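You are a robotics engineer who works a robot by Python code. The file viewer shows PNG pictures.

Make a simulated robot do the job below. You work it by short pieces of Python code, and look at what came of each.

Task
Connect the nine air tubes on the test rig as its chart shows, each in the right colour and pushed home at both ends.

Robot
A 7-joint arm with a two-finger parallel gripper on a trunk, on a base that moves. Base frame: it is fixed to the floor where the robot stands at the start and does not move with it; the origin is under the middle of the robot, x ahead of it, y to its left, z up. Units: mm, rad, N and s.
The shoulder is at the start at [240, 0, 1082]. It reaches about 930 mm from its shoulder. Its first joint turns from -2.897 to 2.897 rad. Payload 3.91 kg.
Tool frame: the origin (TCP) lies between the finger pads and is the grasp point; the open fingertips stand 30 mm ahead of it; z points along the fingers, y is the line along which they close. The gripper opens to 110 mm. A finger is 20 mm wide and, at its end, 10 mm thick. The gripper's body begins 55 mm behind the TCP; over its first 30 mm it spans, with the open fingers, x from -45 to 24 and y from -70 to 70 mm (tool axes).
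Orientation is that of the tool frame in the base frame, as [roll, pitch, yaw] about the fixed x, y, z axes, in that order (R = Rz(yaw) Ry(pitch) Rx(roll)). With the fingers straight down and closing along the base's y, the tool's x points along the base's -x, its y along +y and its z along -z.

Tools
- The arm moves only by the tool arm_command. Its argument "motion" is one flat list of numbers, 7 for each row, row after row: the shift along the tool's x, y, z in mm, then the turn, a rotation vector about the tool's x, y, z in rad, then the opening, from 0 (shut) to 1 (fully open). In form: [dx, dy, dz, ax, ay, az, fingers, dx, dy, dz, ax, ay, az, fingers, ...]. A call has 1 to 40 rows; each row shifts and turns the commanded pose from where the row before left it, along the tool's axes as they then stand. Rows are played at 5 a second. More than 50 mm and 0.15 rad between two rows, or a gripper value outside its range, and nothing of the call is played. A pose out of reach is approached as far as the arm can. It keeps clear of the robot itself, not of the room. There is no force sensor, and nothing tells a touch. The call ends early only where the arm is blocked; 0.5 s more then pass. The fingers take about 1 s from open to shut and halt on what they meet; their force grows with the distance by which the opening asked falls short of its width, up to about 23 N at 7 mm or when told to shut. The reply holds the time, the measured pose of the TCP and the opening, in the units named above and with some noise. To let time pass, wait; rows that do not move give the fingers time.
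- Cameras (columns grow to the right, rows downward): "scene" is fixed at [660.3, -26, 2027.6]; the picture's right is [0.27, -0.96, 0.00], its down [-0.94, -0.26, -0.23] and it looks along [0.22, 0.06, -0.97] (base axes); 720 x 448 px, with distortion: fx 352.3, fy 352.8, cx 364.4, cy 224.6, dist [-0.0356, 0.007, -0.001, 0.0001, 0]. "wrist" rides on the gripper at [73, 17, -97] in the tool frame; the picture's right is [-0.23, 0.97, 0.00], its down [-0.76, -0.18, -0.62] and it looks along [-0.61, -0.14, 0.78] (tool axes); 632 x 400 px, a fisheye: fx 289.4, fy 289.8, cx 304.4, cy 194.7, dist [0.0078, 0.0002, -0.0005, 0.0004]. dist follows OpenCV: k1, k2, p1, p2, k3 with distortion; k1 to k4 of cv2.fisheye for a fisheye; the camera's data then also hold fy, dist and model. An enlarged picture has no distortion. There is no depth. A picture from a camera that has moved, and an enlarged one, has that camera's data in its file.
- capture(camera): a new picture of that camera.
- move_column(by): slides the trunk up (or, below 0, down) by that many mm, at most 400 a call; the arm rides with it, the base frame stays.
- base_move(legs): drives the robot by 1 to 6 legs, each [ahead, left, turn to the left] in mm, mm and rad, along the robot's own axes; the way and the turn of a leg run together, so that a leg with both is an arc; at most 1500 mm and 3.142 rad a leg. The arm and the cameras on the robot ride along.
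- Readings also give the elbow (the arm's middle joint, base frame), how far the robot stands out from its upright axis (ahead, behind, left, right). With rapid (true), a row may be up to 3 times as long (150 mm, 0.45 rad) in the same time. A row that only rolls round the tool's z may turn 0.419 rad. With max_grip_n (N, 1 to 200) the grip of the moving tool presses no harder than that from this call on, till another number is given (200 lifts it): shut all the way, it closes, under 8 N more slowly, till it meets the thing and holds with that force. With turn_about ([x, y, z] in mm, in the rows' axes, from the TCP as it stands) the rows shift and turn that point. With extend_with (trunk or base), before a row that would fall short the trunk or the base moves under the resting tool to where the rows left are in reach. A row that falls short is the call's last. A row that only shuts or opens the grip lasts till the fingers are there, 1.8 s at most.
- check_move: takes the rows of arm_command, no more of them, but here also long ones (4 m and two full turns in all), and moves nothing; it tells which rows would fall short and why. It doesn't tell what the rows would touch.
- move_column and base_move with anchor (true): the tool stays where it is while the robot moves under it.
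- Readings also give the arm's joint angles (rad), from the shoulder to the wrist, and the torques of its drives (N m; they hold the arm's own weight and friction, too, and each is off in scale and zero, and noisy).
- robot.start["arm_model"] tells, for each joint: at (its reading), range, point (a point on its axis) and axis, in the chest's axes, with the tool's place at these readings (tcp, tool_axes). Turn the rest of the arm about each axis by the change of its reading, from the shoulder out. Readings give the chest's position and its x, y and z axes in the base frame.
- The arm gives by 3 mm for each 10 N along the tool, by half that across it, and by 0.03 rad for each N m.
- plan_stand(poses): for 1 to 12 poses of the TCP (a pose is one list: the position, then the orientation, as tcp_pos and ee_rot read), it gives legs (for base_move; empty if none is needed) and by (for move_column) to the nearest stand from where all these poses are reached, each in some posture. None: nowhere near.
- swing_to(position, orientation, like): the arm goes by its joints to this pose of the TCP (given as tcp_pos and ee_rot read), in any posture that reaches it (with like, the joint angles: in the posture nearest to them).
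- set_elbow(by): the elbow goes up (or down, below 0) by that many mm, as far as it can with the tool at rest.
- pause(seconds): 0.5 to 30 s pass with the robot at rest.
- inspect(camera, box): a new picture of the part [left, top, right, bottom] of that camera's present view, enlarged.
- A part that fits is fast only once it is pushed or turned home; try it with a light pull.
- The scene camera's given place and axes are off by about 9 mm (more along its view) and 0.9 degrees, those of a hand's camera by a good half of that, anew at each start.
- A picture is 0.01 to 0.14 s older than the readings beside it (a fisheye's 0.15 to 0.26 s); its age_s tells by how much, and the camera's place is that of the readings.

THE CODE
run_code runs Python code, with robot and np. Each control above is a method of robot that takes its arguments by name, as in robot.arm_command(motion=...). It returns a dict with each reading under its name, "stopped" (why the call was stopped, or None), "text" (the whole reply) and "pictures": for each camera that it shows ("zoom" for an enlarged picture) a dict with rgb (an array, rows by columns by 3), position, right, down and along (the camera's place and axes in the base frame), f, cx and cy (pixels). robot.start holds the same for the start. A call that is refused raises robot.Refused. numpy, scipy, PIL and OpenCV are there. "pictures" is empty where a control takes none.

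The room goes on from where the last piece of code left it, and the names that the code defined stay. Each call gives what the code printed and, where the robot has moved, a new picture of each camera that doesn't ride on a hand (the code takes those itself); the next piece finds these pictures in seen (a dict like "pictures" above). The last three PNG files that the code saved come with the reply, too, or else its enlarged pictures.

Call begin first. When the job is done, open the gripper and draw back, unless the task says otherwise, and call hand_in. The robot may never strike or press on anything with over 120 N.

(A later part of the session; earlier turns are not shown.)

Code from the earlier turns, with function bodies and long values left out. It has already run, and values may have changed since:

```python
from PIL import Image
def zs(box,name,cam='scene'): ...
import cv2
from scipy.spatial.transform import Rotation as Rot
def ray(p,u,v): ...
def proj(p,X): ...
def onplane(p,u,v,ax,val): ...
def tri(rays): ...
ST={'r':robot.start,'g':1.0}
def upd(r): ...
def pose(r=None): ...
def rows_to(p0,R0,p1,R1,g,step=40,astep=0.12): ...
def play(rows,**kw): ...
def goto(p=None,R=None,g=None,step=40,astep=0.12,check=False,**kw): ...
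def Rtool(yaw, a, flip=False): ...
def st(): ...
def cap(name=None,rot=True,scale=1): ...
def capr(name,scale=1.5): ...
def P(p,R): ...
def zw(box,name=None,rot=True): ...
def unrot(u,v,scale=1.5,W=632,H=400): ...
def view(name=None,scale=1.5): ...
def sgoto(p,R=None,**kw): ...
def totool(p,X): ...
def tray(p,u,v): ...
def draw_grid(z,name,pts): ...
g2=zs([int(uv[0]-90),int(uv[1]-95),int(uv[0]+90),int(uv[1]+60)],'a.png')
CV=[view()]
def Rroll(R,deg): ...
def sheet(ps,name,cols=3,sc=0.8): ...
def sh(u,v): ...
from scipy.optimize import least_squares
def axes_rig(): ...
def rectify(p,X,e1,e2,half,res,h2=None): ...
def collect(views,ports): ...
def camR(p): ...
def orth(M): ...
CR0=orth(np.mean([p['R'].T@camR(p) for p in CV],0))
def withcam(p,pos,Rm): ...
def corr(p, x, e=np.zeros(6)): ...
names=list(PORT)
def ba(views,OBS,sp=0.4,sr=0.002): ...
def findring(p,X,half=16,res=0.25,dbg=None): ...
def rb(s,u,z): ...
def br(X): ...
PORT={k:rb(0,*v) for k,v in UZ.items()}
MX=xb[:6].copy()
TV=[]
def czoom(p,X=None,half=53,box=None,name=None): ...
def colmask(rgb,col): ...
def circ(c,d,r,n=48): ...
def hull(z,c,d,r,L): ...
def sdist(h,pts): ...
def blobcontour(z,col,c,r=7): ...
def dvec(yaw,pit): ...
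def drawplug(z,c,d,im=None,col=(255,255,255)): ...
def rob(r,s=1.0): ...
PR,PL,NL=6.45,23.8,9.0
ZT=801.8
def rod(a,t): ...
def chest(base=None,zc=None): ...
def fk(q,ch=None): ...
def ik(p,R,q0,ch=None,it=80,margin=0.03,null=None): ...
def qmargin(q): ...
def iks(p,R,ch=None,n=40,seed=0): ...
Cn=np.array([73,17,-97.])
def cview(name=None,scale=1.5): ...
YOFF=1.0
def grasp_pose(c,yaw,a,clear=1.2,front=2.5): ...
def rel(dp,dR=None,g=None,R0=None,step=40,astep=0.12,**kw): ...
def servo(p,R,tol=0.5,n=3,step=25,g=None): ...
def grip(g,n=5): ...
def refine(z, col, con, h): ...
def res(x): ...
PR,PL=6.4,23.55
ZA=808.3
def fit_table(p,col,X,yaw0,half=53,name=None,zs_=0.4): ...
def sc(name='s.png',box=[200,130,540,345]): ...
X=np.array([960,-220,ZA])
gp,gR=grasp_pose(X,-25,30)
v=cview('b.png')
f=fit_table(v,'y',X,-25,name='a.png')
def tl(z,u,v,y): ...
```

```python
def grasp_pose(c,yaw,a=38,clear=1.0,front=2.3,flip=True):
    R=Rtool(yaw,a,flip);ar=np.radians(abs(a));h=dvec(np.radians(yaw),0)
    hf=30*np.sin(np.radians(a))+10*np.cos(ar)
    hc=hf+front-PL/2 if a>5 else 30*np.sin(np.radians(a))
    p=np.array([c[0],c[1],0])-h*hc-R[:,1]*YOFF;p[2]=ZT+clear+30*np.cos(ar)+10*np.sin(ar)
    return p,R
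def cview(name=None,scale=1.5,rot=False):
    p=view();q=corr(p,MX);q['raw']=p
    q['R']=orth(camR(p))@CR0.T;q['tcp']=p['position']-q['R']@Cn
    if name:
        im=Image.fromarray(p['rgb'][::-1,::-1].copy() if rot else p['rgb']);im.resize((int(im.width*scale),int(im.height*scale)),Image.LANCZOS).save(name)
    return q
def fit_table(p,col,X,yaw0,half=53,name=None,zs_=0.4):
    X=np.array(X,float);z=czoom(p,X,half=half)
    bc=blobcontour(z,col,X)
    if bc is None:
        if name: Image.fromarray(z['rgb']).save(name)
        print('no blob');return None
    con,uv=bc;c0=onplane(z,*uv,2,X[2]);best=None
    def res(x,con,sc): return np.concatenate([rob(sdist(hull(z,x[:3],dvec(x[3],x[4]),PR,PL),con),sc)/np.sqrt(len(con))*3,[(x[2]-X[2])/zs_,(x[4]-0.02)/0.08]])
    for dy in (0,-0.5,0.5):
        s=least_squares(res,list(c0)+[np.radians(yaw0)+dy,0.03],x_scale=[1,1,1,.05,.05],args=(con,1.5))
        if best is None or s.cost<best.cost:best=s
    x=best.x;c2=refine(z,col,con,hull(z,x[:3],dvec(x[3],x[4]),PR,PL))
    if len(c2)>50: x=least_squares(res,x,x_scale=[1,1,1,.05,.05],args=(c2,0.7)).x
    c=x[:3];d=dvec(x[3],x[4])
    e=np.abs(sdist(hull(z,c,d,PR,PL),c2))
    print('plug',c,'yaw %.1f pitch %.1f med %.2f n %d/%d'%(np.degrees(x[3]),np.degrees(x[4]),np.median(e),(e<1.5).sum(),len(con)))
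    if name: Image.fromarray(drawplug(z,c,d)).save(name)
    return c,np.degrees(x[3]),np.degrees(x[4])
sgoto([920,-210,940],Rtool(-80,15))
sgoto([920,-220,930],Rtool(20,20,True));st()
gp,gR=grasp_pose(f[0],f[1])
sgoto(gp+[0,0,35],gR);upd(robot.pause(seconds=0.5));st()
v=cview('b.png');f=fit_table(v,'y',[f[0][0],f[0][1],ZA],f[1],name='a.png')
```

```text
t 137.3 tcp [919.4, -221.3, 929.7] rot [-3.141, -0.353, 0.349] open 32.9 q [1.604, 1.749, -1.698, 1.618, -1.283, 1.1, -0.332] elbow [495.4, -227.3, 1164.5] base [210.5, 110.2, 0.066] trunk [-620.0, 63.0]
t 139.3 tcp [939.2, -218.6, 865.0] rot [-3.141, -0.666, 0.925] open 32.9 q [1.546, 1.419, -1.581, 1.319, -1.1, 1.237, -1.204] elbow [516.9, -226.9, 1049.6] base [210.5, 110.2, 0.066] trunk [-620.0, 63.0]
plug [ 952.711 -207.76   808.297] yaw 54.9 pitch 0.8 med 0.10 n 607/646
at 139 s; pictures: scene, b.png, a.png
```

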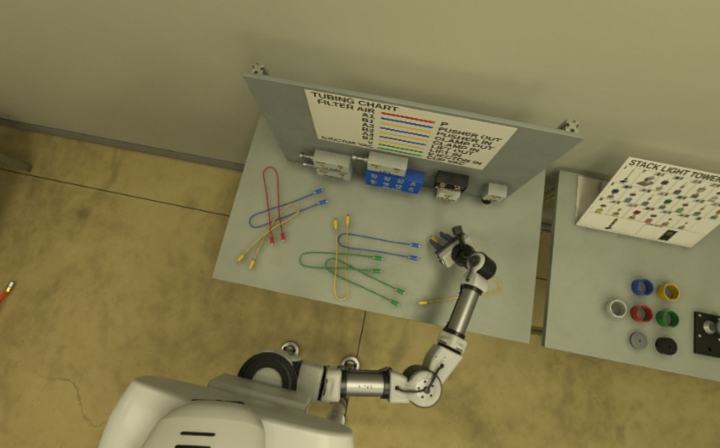

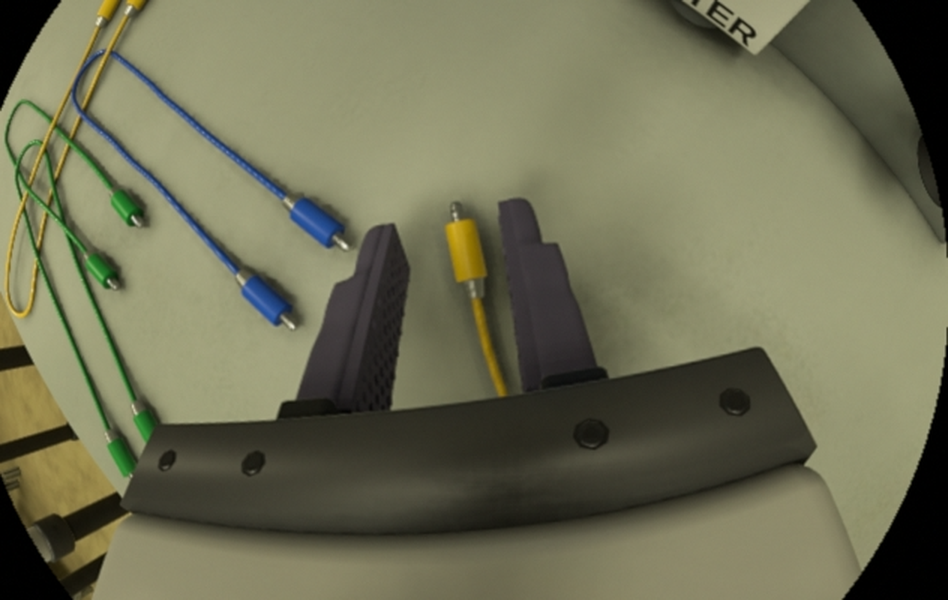

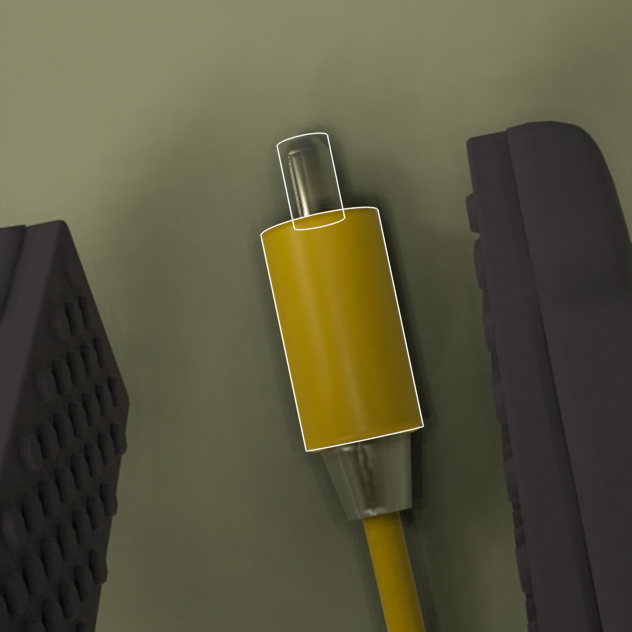

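```python
rel([0,0,50])
plan=[([960,-150,900],Rtool(5,50,True)),([960,-20,900],Rtool(5,60,True)),([980,100,900],Rtool(5,38,True)),([960,50,930],Rroll(Rtool(20,65,True),-70)),([960,-60,930],Rroll(Rtool(-10,65,True),70)),([1000,-60,900],Rtool(5,38,True)),([980,-200,950],Rtool(-10,75,True))]
CV2=[]
for q,R in plan:
    if sgoto(q,R) is not None:
        upd(robot.pause(seconds=0.5));CV2.append(view());st()
ims=[cv2.resize(p['rgb'],None,fx=.7,fy=.7,interpolation=cv2.INTER_AREA) for p in CV2]
while len(ims)%3: ims.append(ims[0]*0)
Image.fromarray(np.vstack([np.hstack(ims[i:i+3]) for i in range(0,len(ims),3)])).save('a.png')
ALL=CV+CV2
OBS=[]
for i,p in enumerate(ALL):
    c=corr(p,MX);OBS+=[(i,)+o[1:] for o in collect([c],PORT)]
print(len(OBS),[sum(o[0]==i for o in OBS) for i in range(len(ALL))])
xb,Pn=ba(ALL,OBS)
for j,k in enumerate(names):print(k,Pn[k]-PORT[k],xb[8+2*j:10+2*j])
```

```text
t 142.8 tcp [961.3, -148.3, 901.1] rot [3.139, -0.87, 0.088] open 32.9 q [1.7, 1.583, -1.785, 1.948, -1.988, 0.539, 0.452] elbow [458.5, -237.3, 1107.4] base [210.5, 110.2, 0.066] trunk [-626.0, 56.0]
t 144.6 tcp [959.5, -19.9, 900.5] rot [-3.138, -1.055, 0.08] open 32.9 q [1.67, 1.269, -1.724, 2.224, -2.592, 0.78, 0.822] elbow [471.6, -218.9, 991.6] base [210.5, 110.2, 0.066] trunk [-618.0, 64.0]
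t 146.3 tcp [980.5, 97.4, 899.4] rot [3.141, -0.658, 0.089] open 32.9 q [1.227, 1.419, -1.599, 2.136, -2.241, 1.222, 0.96] elbow [621.5, -188.6, 1044.3] base [210.5, 110.2, 0.066] trunk [-618.0, 64.0]
t 149.8 tcp [960.8, 51.0, 931.0] rot [2.033, -0.315, 1.763] open 32.9 q [1.555, 1.649, -1.794, 2.271, -2.672, 0.461, -0.063] elbow [509.4, -230.1, 1100.5] base [210.5, 110.2, 0.066] trunk [-594.0, 89.0]
t 155.2 tcp [959.6, -59.7, 928.7] rot [-2.03, -0.321, -1.582] open 32.9 q [1.457, 0.492, -1.094, 2.272, -2.793, 1.297, 1.452] elbow [514.0, -52.7, 769.8] base [210.5, 110.2, 0.066] trunk [-594.0, 89.0]
t 158.8 tcp [1000.1, -58.6, 899.3] rot [-3.136, -0.664, 0.081] open 32.9 q [1.396, 1.105, -1.272, 1.93, -2.161, 1.358, 0.34] elbow [557.8, -187.0, 927.3] base [210.5, 110.2, 0.066] trunk [-594.0, 89.0]
t 160.9 tcp [977.7, -201.8, 952.4] rot [-3.141, -1.306, -0.177] open 32.9 q [1.714, 0.799, -1.234, 1.991, -2.499, 0.812, 0.229] elbow [461.1, -143.6, 839.7] base [210.5, 110.2, 0.066] trunk [-603.0, 80.0]
151 [12, 16, 14, 7, 7, 14, 9, 11, 8, 11, 8, 6, 7, 8, 13]
rms px 0.04367058142988369
mount [ 1.937 -2.075  2.425] [  0.487   1.173 -10.181] +- [0.145 0.349 0.513] [0.702 0.769 1.046]
yaw,d [   0.084 1077.954]
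[[-0.075  0.007  0.265 -0.398 -0.714  0.018]
 [ 0.086  0.574  0.145  0.438 -0.266  0.958]
 [ 0.134 -0.169 -0.184 -0.655  0.765 -0.03 ]
 [ 0.165  0.25  -0.12   1.629 -0.13   0.95 ]
 [ 0.115 -0.213 -0.259 -0.362 -0.482 -0.299]
 [-0.297  0.064 -0.481  0.501  1.818  0.208]
 [-0.232 -0.291  0.098 -0.846  1.806 -0.09 ]
 [ 0.448 -0.158 -0.148 -1.818 -0.072  0.663]
 [-0.315  0.768  0.463  2.035 -0.365  1.057]
 [ 0.398  0.308 -0.018  2.077 -0.808  0.797]
 [-0.576 -0.069  0.349 -0.867  1.568  0.693]
 [ 0.039 -0.323  0.015 -0.148 -0.142 -0.892]
 [-0.112 -0.153 -0.086  0.863  1.097  0.008]
 [ 0.02  -0.147  0.191 -0.392  1.002  0.019]
 [ 0.202 -0.447 -0.228  0.559  0.09  -0.521]]
A1 [-0.257 -0.96  -0.495] [-37.471 911.221]
A2 [-0.289 -0.909 -0.476] [-81.489 911.198]
A3 [-0.322 -0.862 -0.435] [-125.43  911.17]
V [-0.36  -0.737 -0.36 ] [-169.108  911.204]
B1 [-0.26  -0.925 -0.354] [-37.401 856.36 ]
B2 [-0.292 -0.879 -0.33 ] [-81.41  856.334]
B3 [-0.323 -0.846 -0.319] [-125.35   856.337]
P [-0.355 -0.808 -0.268] [-169.088  856.303]
LO [-0.263 -0.92  -0.543] [-41.637 996.212]
LI [-0.315 -0.794 -0.572] [-105.496  996.135]
CO [-0.12  -1.24  -0.639] [138.218 931.361]
CI [-0.169 -1.15  -0.606] [ 74.237 931.326]
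PO [-0.123 -1.2   -0.468] [138.217 856.429]
PI [-0.17  -1.133 -0.435] [ 74.312 856.408]
EI [-0.427 -0.63  -0.336] [-257.979  951.143]
EV [-0.464 -0.575 -0.322] [-307.8    951.146]
FA [-0.45  -0.662 -0.208] [-297.868  856.278]
CV [-0.542 -0.603 -0.179] [-432.669  931.142]
at 161 s; pictures: scene, a.png
```

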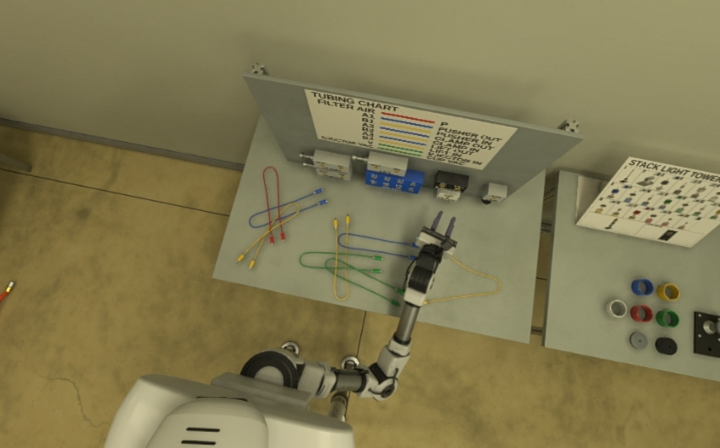

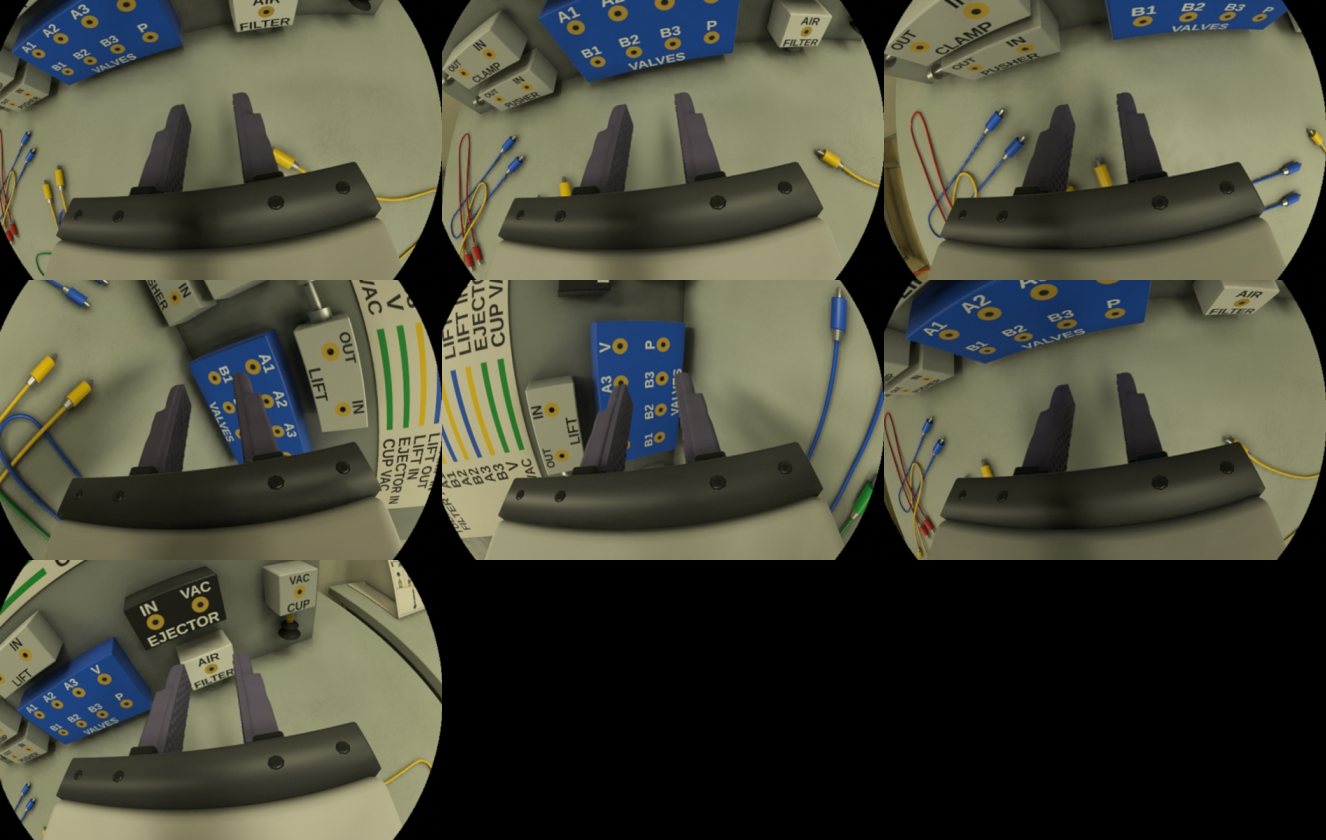

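```python
MX=xb[:6].copy();YAW=xb[6];D0=xb[7]
UZ={k:np.array(xb[8+2*j:10+2*j]) for j,k in enumerate(names)}
cen=np.mean(list(UZ.values()),0)
UZ={k:cen+(v-cen)*1.001 for k,v in UZ.items()}
n_,u_,z_=axes_rig();RR=np.stack([n_,u_,z_],1);RO=n_*(D0+0.2)
PORT={k:rb(0,*v) for k,v in UZ.items()};HY=np.degrees(YAW)
ZT=801.5;ZA=808.0;YOFF=0.6
sgoto([940,-210,920],Rtool(20,40,True));st()
r=upd(robot.set_elbow(by=200));st()
gp,gR=grasp_pose(f[0],f[1])
sgoto(gp+[0,0,25],gR,g=0.27);upd(robot.pause(seconds=0.5));st()
v=cview();f=fit_table(v,'y',[f[0][0],f[0][1],ZA],f[1],name='a.png')
gp,gR=grasp_pose(f[0],f[1])
for i in range(5):
    v=cview();e=gp+[0,0,8]-v['tcp'];print(e,np.array(ST['r']['tcp_pos'])-v['tcp'])
    rel(e,gR@v['R'].T,R0=v['R'],step=10);upd(robot.pause(seconds=0.5))
```

```text
t 162.7 tcp [943.4, -208.2, 917.3] rot [-3.139, -0.704, 0.35] open 32.9 q [1.667, 1.213, -1.292, 1.695, -1.658, 1.215, -0.37] elbow [471.3, -216.0, 980.6] base [210.5, 110.2, 0.066] trunk [-610.0, 72.0]
t 164.4 tcp [943.8, -207.8, 917.3] rot [-3.141, -0.704, 0.348] open 32.9 q [1.663, 1.822, -1.857, 1.696, -0.977, 0.618, -0.557] elbow [470.9, -228.4, 1174.8] base [210.5, 110.2, 0.066] trunk [-610.0, 72.0]
t 166.6 tcp [940.9, -222.6, 858.3] rot [-3.141, -0.664, 0.961] open 29.8 q [1.517, 1.546, -1.745, 1.278, -0.89, 1.168, -1.33] elbow [524.7, -231.4, 1082.4] base [210.5, 110.2, 0.066] trunk [-610.0, 72.0]
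plug [ 950.105 -206.162  808.   ] yaw 54.9 pitch 1.2 med 0.12 n 631/677
[ -0.351   4.049 -19.378] [ 0.634  1.075 -1.375]
[-0.728  0.128  0.88 ] [-0.243 -0.146  0.083]
[ 1.18   1.544 -1.688] [ 0.265  1.57  -1.685]
[-1.078 -1.426 -0.588] [-1.593  1.1   -2.785]
[ 0.27  -1.24   0.744] [-0.145 -0.814 -2.653]
at 172 s; pictures: scene, a.png
```

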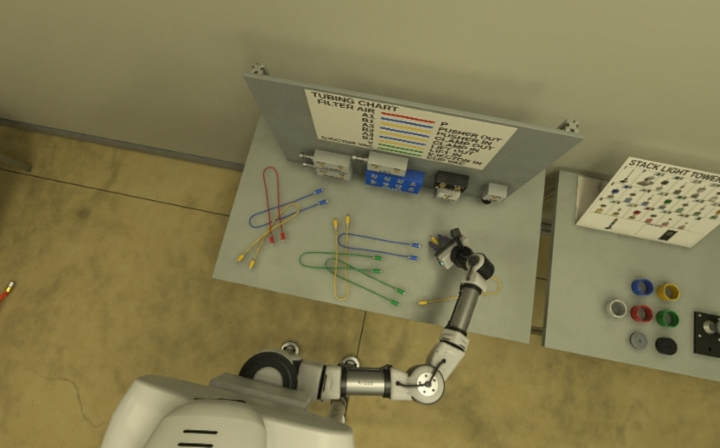

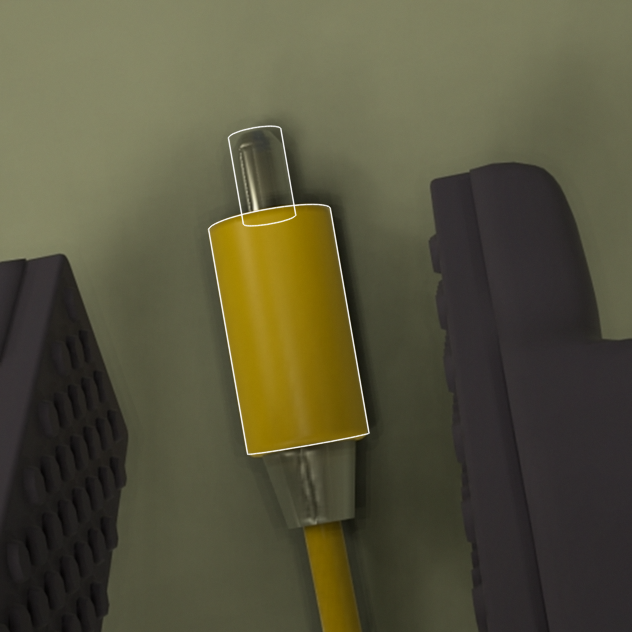

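```python
import io,contextlib
def quiet(fn,*a,**k):
    with contextlib.redirect_stdout(io.StringIO()): return fn(*a,**k)
def meas():
    v=cview();ff=quiet(fit_table,v,'y',[f[0][0],f[0][1],ZA],f[1],zs_=50)
    c=v['R'].T@(ff[0]-v['tcp']);return gR@c,v['tcp'],np.array(ST['r']['tcp_pos']),fk(np.array(ST['r']['joint angles']))[0]
m0=meas()
for dp in ([0,0,0],[0,0,0],[1,0,0],[1,0,0],[-1,0,0],[-1,0,0],[0,1,0],[0,-1,0],[0,0,1],[0,0,1],[0,0,-1],[0,0,-1],[0,0,5],[0,0,-5]):
    rel(dp,R0=gR);upd(robot.pause(seconds=0.5));m=meas()
    print(dp,'seen',m0[0]-m[0],'cam',m[1]-m0[1],'tcp',m[2]-m0[2],'fk',m[3]-m0[3]);m0=m
```

```text
[0, 0, 0] seen [ 0.009 -0.004 -0.064] cam [-0.003  0.09  -0.001] tcp [0. 0. 0.] fk [0. 0. 0.]
[0, 0, 0] seen [ 0.007 -0.015  0.082] cam [0.006 0.    0.099] tcp [0. 0. 0.] fk [0. 0. 0.]
[1, 0, 0] seen [ 2.19  -0.491  0.165] cam [ 2.115 -1.085 -1.6  ] tcp [2.7 0.5 0.7] fk [ 2.129 -0.028  0.253]
[1, 0, 0] seen [ 0.987  0.3   -0.009] cam [2.251 0.33  0.428] tcp [ 0.5  0.3 -1.6] fk [ 1.036  0.123 -0.041]
[-1, 0, 0] seen [-1.032 -0.217 -0.029] cam [-0.717 -0.227 -0.524] tcp [-1.6 -0.8  0.4] fk [-1.036 -0.123  0.041]
[-1, 0, 0] seen [-0.984 -0.299 -0.007] cam [-2.177 -0.595  1.09 ] tcp [ 0.  -0.5  0.5] fk [-0.691 -0.08   0.028]
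[0, 1, 0] seen [ 0.723  1.304 -0.108] cam [ 2.126  1.783 -1.485] tcp [ 0.3  2.  -0.5] fk [ 0.64   0.734 -0.065]
[0, -1, 0] seen [-0.007 -0.004  0.003] cam [-0.004  0.005  0.001] tcp [0. 0. 0.] fk [-0.369  0.168 -0.059]
[0, 0, 1] seen [-0.967 -0.256  0.866] cam [-1.625 -0.372  2.315] tcp [-1.6  0.3  1. ] fk [-0.661 -0.335  0.427]
[0, 0, 1] seen [-0.021 -0.016  1.002] cam [ 0.116 -0.325  0.466] tcp [1.2 0.4 0.6] fk [-0.091  0.362  1.882]
[0, 0, -1] seen [ 0.007  0.026 -1.063] cam [-0.551  0.638 -0.181] tcp [ 0.7 -1.  -0.3] fk [ 0.091 -0.362 -1.882]
[0, 0, -1] seen [-0.005 -0.002  0.041] cam [-0.004 -0.01  -0.001] tcp [0. 0. 0.] fk [0. 0. 0.]
[0, 0, 5] seen [0.962 0.195 4.175] cam [ 1.381 -0.459  2.977] tcp [-0.4 -0.2  4.3] fk [0.937 0.084 4.899]
[0, 0, -5] seen [-0.007  0.002 -3.977] cam [-0.144  0.171 -4.619] tcp [-0.6  0.2 -5.3] fk [ 0.228  0.003 -4.033]
at 185 s; pictures: scene, 341_zoom.png, 345_zoom.png, 349_zoom.png
```

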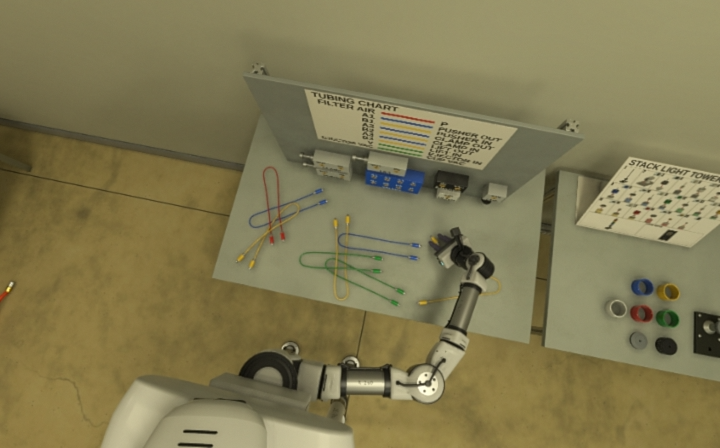

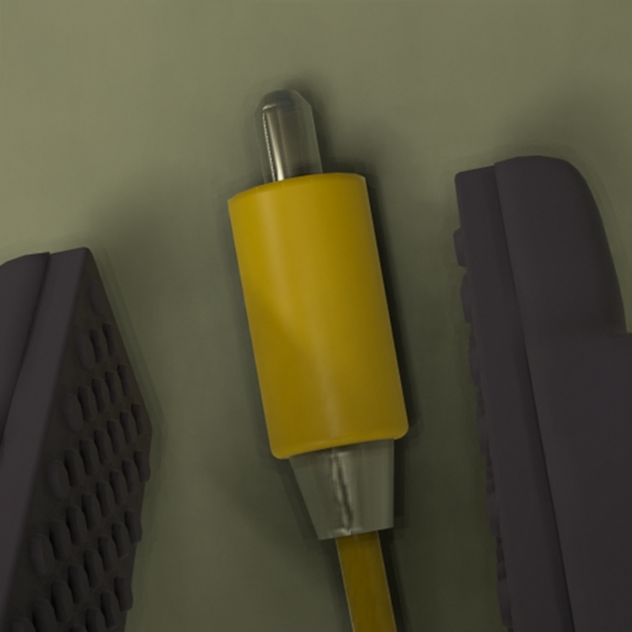

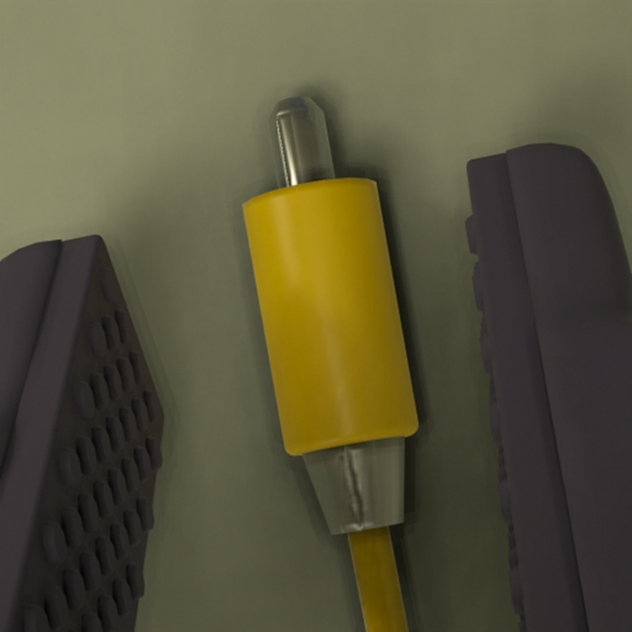

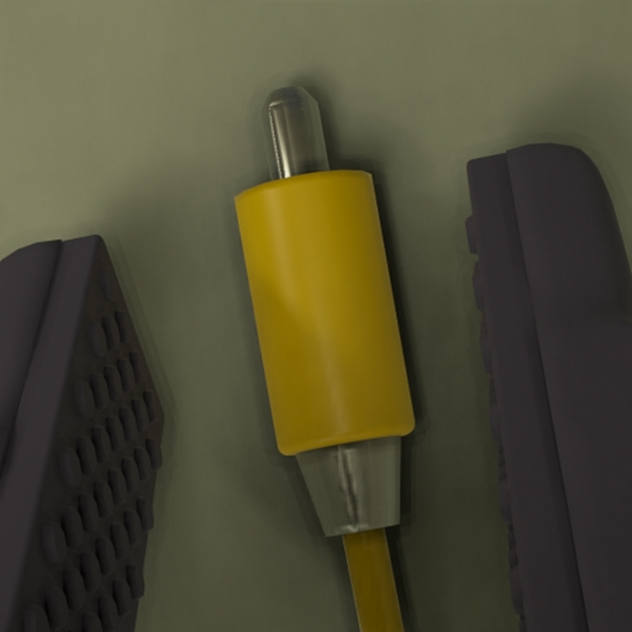

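```python
zsamp=[]
rs=np.random.RandomState(1);prev=np.zeros(3)
for i in range(10):
    dd=rs.uniform(-2,2,3)+[0,0,1.5];rel(dd-prev,R0=gR);prev=dd;upd(robot.pause(seconds=0.5))
    v=cview();ff=quiet(fit_table,v,'y',[f[0][0],f[0][1],ZA],f[1],zs_=50)
    zsamp.append(list(ff[0])+list(ff[1:])+list(v['tcp']-fk(np.array(ST['r']['joint angles']))[0])+list(v['tcp']-pose()[0]))
zsamp=np.array(zsamp);print(zsamp);print(zsamp.mean(0),zsamp.std(0))
Image.fromarray(v['rgb']).save('a.png')
```

```text
[[ 951.943 -205.009  807.485   55.056    0.618    1.232    1.274    1.532    1.192    1.129    0.202]
 [ 951.272 -205.602  808.348   54.871    1.492    0.143    0.384    1.852    1.456    0.891    1.993]
 [ 951.374 -206.76   807.809   54.877    1.373    0.116   -1.222    1.671    0.295   -0.79     0.511]
 [ 950.653 -205.875  808.252   54.884    0.956   -0.066    0.793    2.193   -0.329   -0.108    1.821]
 [ 951.438 -205.875  808.304   54.822    1.246    0.162    0.291    1.718    0.141   -0.688    1.025]
 [ 951.028 -205.83   809.523   54.99     0.819   -0.263   -1.027    3.721   -0.018   -0.119    3.608]
 [ 950.789 -206.271  808.812   54.934    1.644   -0.138   -0.373    3.046   -0.551    0.149    2.397]
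 [ 951.261 -205.751  808.545   54.979    0.653   -0.503   -0.776    2.356    0.587    0.092    0.909]
 [ 951.182 -205.897  808.376   55.071    0.022   -0.056    0.226    1.908    0.48    -0.069    1.715]
 [ 951.642 -206.339  808.627   54.68     2.008    0.563   -0.319    2.622   -0.302   -0.861    1.922]]
[ 951.258 -205.921  808.408   54.916    1.083    0.119   -0.075    2.262    0.295   -0.038    1.61 ] [0.362 0.445 0.522 0.111 0.553 0.459 0.766 0.66  0.621 0.629 0.945]
at 196 s; pictures: scene, a.png
```

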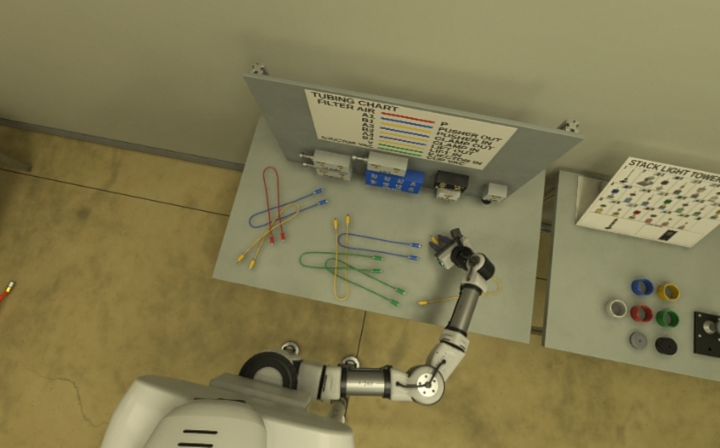

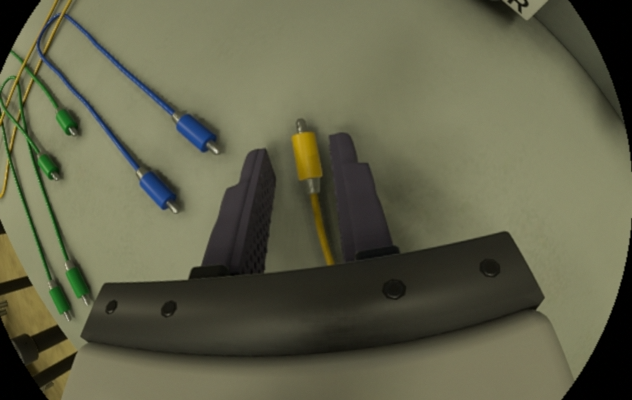

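```python
ZA=808.2;ZT=801.7
def gpose(c,yaw,a=38,clear=0.9,front=2.3):
    p,R=grasp_pose(c,yaw,a,clear,front);p[2]+=c[2]-ZA;return p,R
def approach(col,X,yaw,a=38,hs=(8,0,0),clear=0.9,front=2.3,name='a.png',zs_=1.5,dyaw=0,ontable=True):
    X=np.array(X,float)
    for i,h in enumerate(list(hs)+[None]):
        v=cview();ff=fit_table(v,col,[X[0],X[1],ZA if ontable else X[2]],yaw,zs_=zs_,name=name)
        if ff is None:return None
        X,yaw=ff[0],ff[1]
        gp,gR=gpose(X,yaw+dyaw,a,clear,front);e=gp-v['tcp'];dR=gR@v['R'].T;an=np.linalg.norm(Rot.from_matrix(dR).as_rotvec())
        if h is None or (h==0 and np.linalg.norm(e)<0.8 and an<0.03):break
        if an<0.015:dR=None
        r=rel(e+[0,0,h],dR,R0=v['R'],step=10);upd(robot.pause(seconds=0.5))
        if r.get('stopped'):return None
    print('left',e,'ang %.3f'%an)
    ST['pre']=(v['R'].T@(X-v['tcp']),v['R'].T@dvec(np.radians(yaw),np.radians(ff[2])))
    return ff
def intool(z):
    Rm=z['R'].T@camR(z);return withcam(z,z['R'].T@(z['position']-z['tcp']),Rm)
def fit_hand(v,col,c0,th0,name=None,sig=(3,0.5,3,0.15,0.02)):
    # plug in the tool frame; th = angle of its axis from the tool's z toward the tool's x
    z=intool(czoom(v,v['tcp']+v['R']@c0))
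    bc=blobcontour(z,col,c0)
    if bc is None:
        if name: Image.fromarray(z['rgb']).save(name)
        print('no blob in hand');return None
    con=bc[0]
    def dv(x): return np.array([np.sin(x[3])*np.cos(x[4]),np.sin(x[4]),np.cos(x[3])*np.cos(x[4])])
    x0=np.array([c0[0],YOFF,c0[2],th0,0])
    def res(x,con,sc):
        d=sdist(hull(z,x[:3],dv(x),PR,PL),con)
        return np.concatenate([np.where(d<0,0.6*rob(d,sc),rob(d,sc*2))/np.sqrt(len(con))*8,(x-x0)/np.array(sig)])
    x=least_squares(res,x0,x_scale=[1,1,1,.05,.05],args=(con,2.0)).x
    for it in range(2):
        h=hull(z,x[:3],dv(x),PR,PL);c2=refine(z,col,con,h);d=sdist(h,c2);c2=c2[d>(-2.5,-1.2)[it]]
        if len(c2)>50:x=least_squares(res,x,x_scale=[1,1,1,.05,.05],args=(c2,0.4)).x
    e=np.abs(sdist(hull(z,x[:3],dv(x),PR,PL),c2))
    print('in hand',x[:3],'th %.1f side %.1f med %.2f n %d/%d'%(np.degrees(x[3]),np.degrees(x[4]),np.median(e),(e<1).sum(),len(con)),'tip',x[:3]+dv(x)*(PL/2+NL))
    if name: Image.fromarray(drawplug(z,x[:3],dv(x))).save(name)
    return x[:3],dv(x),x[3]
ff=approach('y',f[0],f[1])
print(ST['pre'],np.degrees(np.arctan2(ST['pre'][1][0],ST['pre'][1][2])))
grip(0,3)
v=cview();H=fit_hand(v,'y',ST['pre'][0],np.arctan2(ST['pre'][1][0],ST['pre'][1][2]),name='b.png')
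rel([0,0,50],step=15);upd(robot.pause(seconds=0.5))
v=cview();H=fit_hand(v,'y',H[0],H[2],name='c.png')
```

```text
plug [ 951.636 -206.294  808.406] yaw 54.7 pitch 1.8 med 0.17 n 549/755
plug [ 950.445 -207.122  808.354] yaw 55.1 pitch 0.2 med 0.11 n 694/760
plug [ 951.178 -206.368  807.872] yaw 54.9 pitch 0.8 med 0.11 n 717/813
plug [ 951.017 -205.906  808.024] yaw 54.9 pitch 0.8 med 0.13 n 702/802
left [ 0.681  0.206 -0.875] ang 0.002
(array([-1.648,  1.003, 30.495]), array([ 0.798, -0.   ,  0.603])) 52.929227708404454
opening 11.3
in hand [-1.305  0.471 29.753] th 51.4 side 0.1 med 0.16 n 214/741 tip [14.927  0.494 42.72 ]
in hand [-1.231  0.563 29.428] th 50.1 side 0.3 med 0.19 n 227/596 tip [14.7    0.687 42.762]
at 202 s; pictures: scene, a.png, b.png, c.png
```

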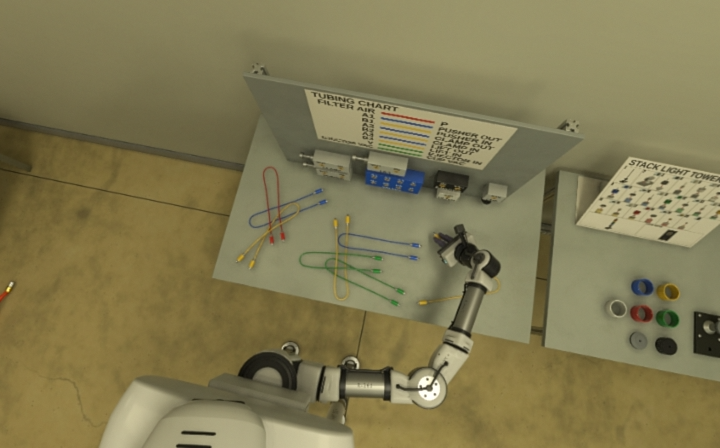

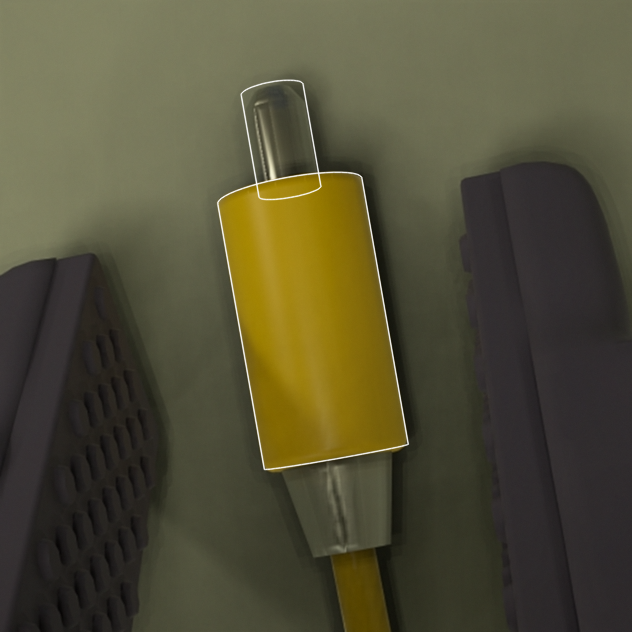

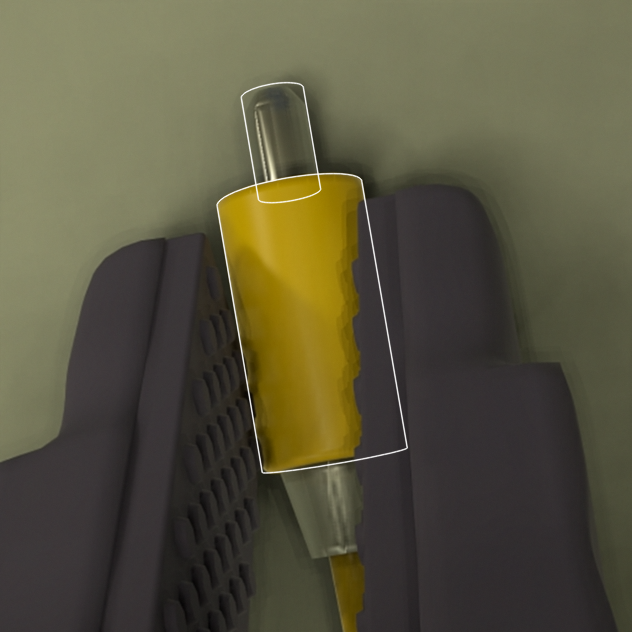

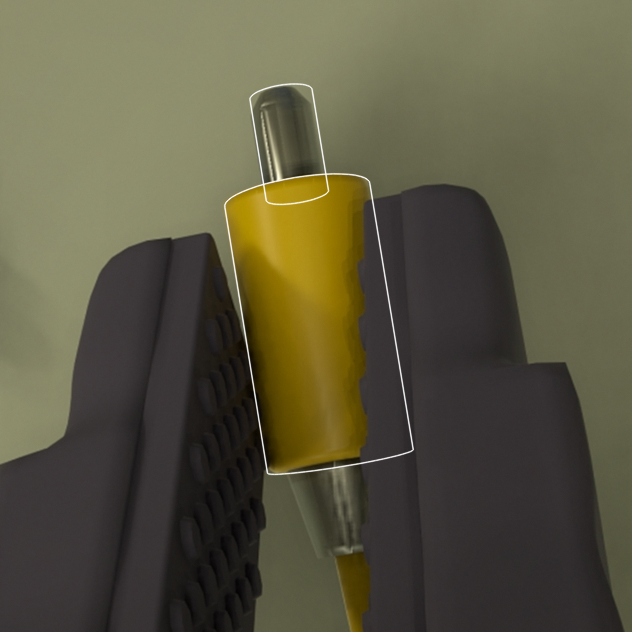

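```python
def elbow_ok():
    e=ST['r']['elbow']
    if e[2]<950: print('ELBOW LOW',e)
gp,gR=grasp_pose([800,-270,ZA],85)
sgoto(gp+[0,0,45],gR,step=25,astep=0.1);st()
v=cview();rel([0,0,gp[2]+1.5-v['tcp'][2]],step=12)
grip(0.27,3);rel([0,0,80]);st()
X=onplane(TV[1],*unrot(1070-758,290,1.2),2,ZA);X2=onplane(TV[1],*unrot(1035-758,322,1.2),2,ZA);print(X,X2)
sgoto([850,-50,960],Rtool(30,30,True));st()
gp,gR=grasp_pose(X,8)
sgoto(gp+[0,0,40],gR);st();upd(robot.pause(seconds=0.5))
v=cview('a.png');sc('b.png')
```

```text
t 203.7 tcp [796.1, -285.2, 875.8] rot [3.138, -0.663, 1.482] open 11.2 q [1.669, 1.546, -1.712, 1.197, -0.915, 1.648, -1.909] elbow [472.0, -234.7, 1089.6] base [210.5, 110.2, 0.066] trunk [-616.0, 66.0]
opening 29.5
t 207.2 tcp [798.4, -285.8, 913.0] rot [3.138, -0.659, 1.479] open 29.5 q [1.672, 1.583, -1.677, 1.211, -0.892, 1.679, -1.878] elbow [469.3, -237.3, 1106.1] base [210.5, 110.2, 0.066] trunk [-622.0, 60.0]
[936.687 105.48  808.2  ] [910.926 143.797 808.2  ]
t 209.4 tcp [848.7, -50.7, 961.3] rot [-3.138, -0.524, 0.525] open 29.5 q [1.796, 1.93, -1.656, 2.21, -1.246, 0.773, -0.141] elbow [430.2, -215.6, 1231.4] base [210.5, 110.2, 0.066] trunk [-622.0, 60.0]
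t 210.9 tcp [920.9, 105.2, 874.5] rot [-3.136, -0.667, 0.141] open 29.5 q [1.302, 1.634, -1.813, 2.311, -2.316, 1.007, 1.185] elbow [596.5, -207.4, 1118.9] base [210.5, 110.2, 0.064] trunk [-622.0, 60.0]
at 211 s; pictures: scene, a.png, b.png
```

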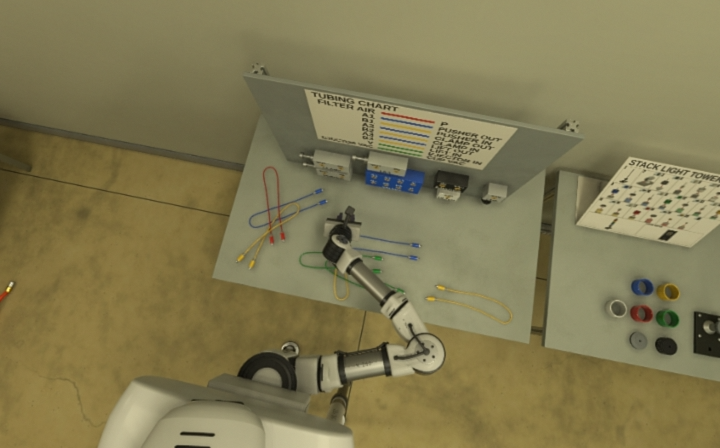

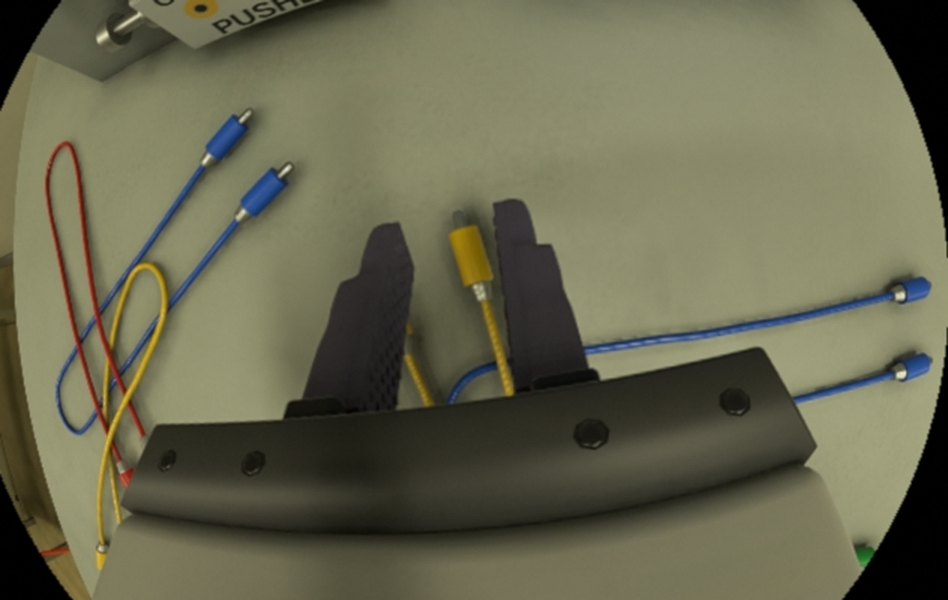

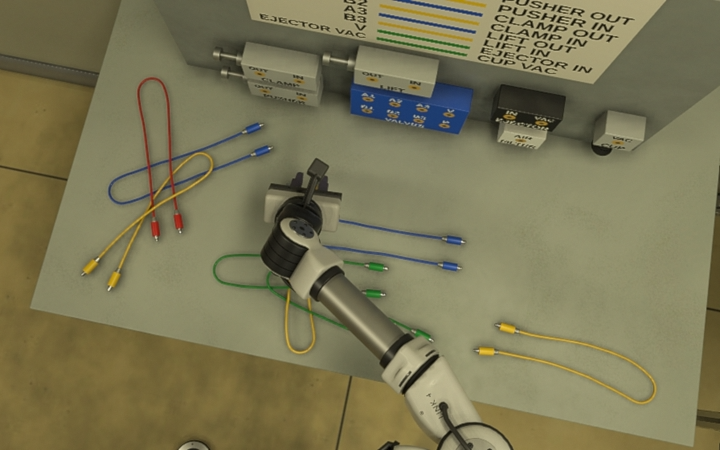

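```python
def pick(col,X,yaw,lift=40,**kw):
    global H
    ff=approach(col,X,yaw,**kw)
    if ff is None: return None
    print('pre',ST['pre'][0],'th %.1f'%np.degrees(np.arctan2(ST['pre'][1][0],ST['pre'][1][2])),'tip',ST['pre'][0]+ST['pre'][1]*(PL/2+NL))
    r=grip(0,3)
    if not 9.5<r['opening']<13.5:
        print('ODD OPENING');cview('b.png');return None
    rel([0,0,lift],step=15);upd(robot.pause(seconds=0.5))
    v=cview();H=fit_hand(v,col,ST['pre'][0],np.arctan2(ST['pre'][1][0],ST['pre'][1][2]),name='b.png')
    return H
pick('y',X,10)
```

```text
plug [936.199 106.458 808.523] yaw 15.4 pitch 0.4 med 0.18 n 386/590
plug [935.955 106.231 807.627] yaw 15.6 pitch 1.4 med 0.29 n 399/649
plug [935.977 104.282 808.22 ] yaw 15.7 pitch 0.7 med 0.13 n 445/689
left [-0.214 -0.057 -0.292] ang 0.014
pre [-1.843  0.241 29.563] th 52.9 tip [14.724 -0.012 42.097]
opening 11.5
in hand [-1.86   0.483 29.494] th 51.8 side 0.4 med 0.41 n 303/766 tip [14.472  0.633 42.333]
at 217 s; pictures: scene, a.png, b.png
```

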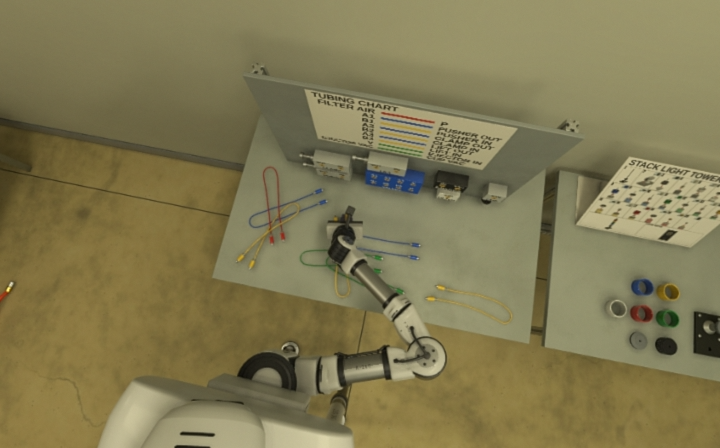

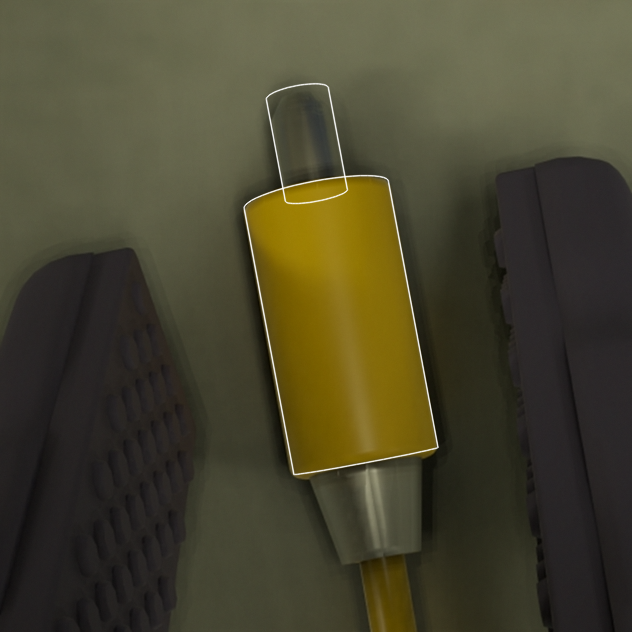

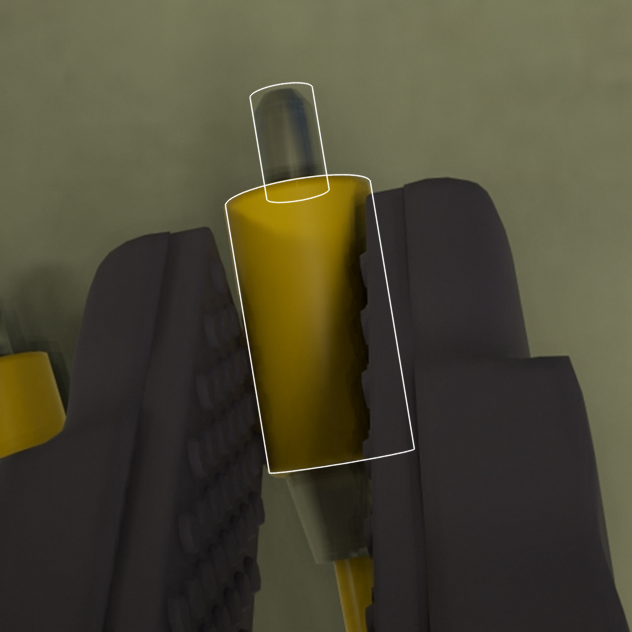

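```python
USED={}
def locate(v,target=None,sp=2.0,sr=0.002,verbose=True,half=16):
    obs=[]
    for k,X in PORT.items():
        if k in USED:continue
        uv=proj(v,X);dv=X-v['position']
        if not(12<uv[0]<620 and 8<uv[1]<392) or np.linalg.norm(dv)>330 or dv@n_/np.linalg.norm(dv)<0.17:continue
        src=v;sg=0.15
        if k==target or (target and np.linalg.norm(X-PORT[target])<100):
            src=czoom(v,X,half=53 if k==target else 60);sg=0.06
        f=findring(src,X,half=half)
        if f and f[2]<0.3 and 8.2<f[1]<9.8: obs.append((k,proj(v,f[0]),sg,f[1]*1.0,np.linalg.norm(f[0]-v['position']),f[0],src is not v))
    if not obs:
        print('no rings');return None
    Rm=camR(v)
    def cam(x): return withcam(v,v['position']+x[:3],Rot.from_rotvec(x[3:]).as_matrix()@Rm)
    def res(x):
        c=cam(x);r=[rob((proj(c,PORT[o[0]])-o[1])/o[2],2.0) for o in obs]
        r+=[[(o[3]/o[4]*np.linalg.norm(PORT[o[0]]-c['position'])-RING)/0.04] for o in obs if o[6]]
        return np.concatenate(r+[x[:3]/sp,x[3:]/sr])
    x0=np.concatenate([np.median([PORT[o[0]]-o[5] for o in obs],0),np.zeros(3)])
    s=least_squares(res,x0,x_scale=[1,1,1,.005,.005,.005]);c=cam(s.x);dR=Rot.from_rotvec(s.x[3:]).as_matrix()
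    c['R']=dR@v['R'];c['tcp']=c['position']+dR@(v['tcp']-v['position'])
    if verbose:
        print('rings',[(o[0],round(float(np.linalg.norm(proj(c,PORT[o[0]])-o[1])),2),round(float(o[3]/o[4]*np.linalg.norm(PORT[o[0]]-c['position'])),2)) for o in obs],'shift',c['tcp']-v['tcp'],s.x[3:]*1000)
    return c
RING=9.0
def tip_tool(): return H[0]+H[1]*(PL/2+NL)
def ins_pose(k,s,a=None):
    a=90-np.degrees(H[2]) if a is None else a
    R=Rtool(HY,a,True);return PORT[k]+n_*s-R@tip_tool(),R
def tip_err(c,k):
    t=br(c['tcp']+c['R']@tip_tool())-br(PORT[k]);d=RR.T@(c['R']@H[1]);return t,np.degrees([np.arctan2(d[1],d[0]),np.arcsin(d[2])])
p_,R_=ins_pose('B1',-35)
sgoto(p_,R_,step=20);upd(robot.pause(seconds=0.5));st()
v=cview('a.png');H=fit_hand(v,'y',H[0],H[2],name='b.png')
c=locate(v,'B1');print(tip_err(c,'B1'))
```

```text
t 219.9 tcp [1005.1, 46.4, 881.2] rot [3.141, -0.665, 0.086] open 11.5 q [1.244, 1.688, -1.806, 2.018, -2.136, 0.871, 1.012] elbow [618.6, -198.0, 1136.3] base [210.5, 110.2, 0.066] trunk [-620.0, 62.0]
in hand [-2.215  0.348 30.028] th 50.5 side 0.5 med 0.35 n 308/764 tip [13.816  0.528 43.241]
rings [('B1', 0.2, 9.04), ('B2', 0.04, 9.09), ('B3', 0.04, 9.1), ('P', 0.61, 9.07), ('CI', 0.06, 8.93), ('PO', 0.22, 9.11), ('PI', 0.21, 9.01)] shift [ 0.193 -0.982  0.247] [-0.921 -0.47   1.072]
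(array([-34.79 ,  -0.842,   1.509]), array([-0.324, -1.609]))
at 220 s; pictures: scene, a.png, b.png
```

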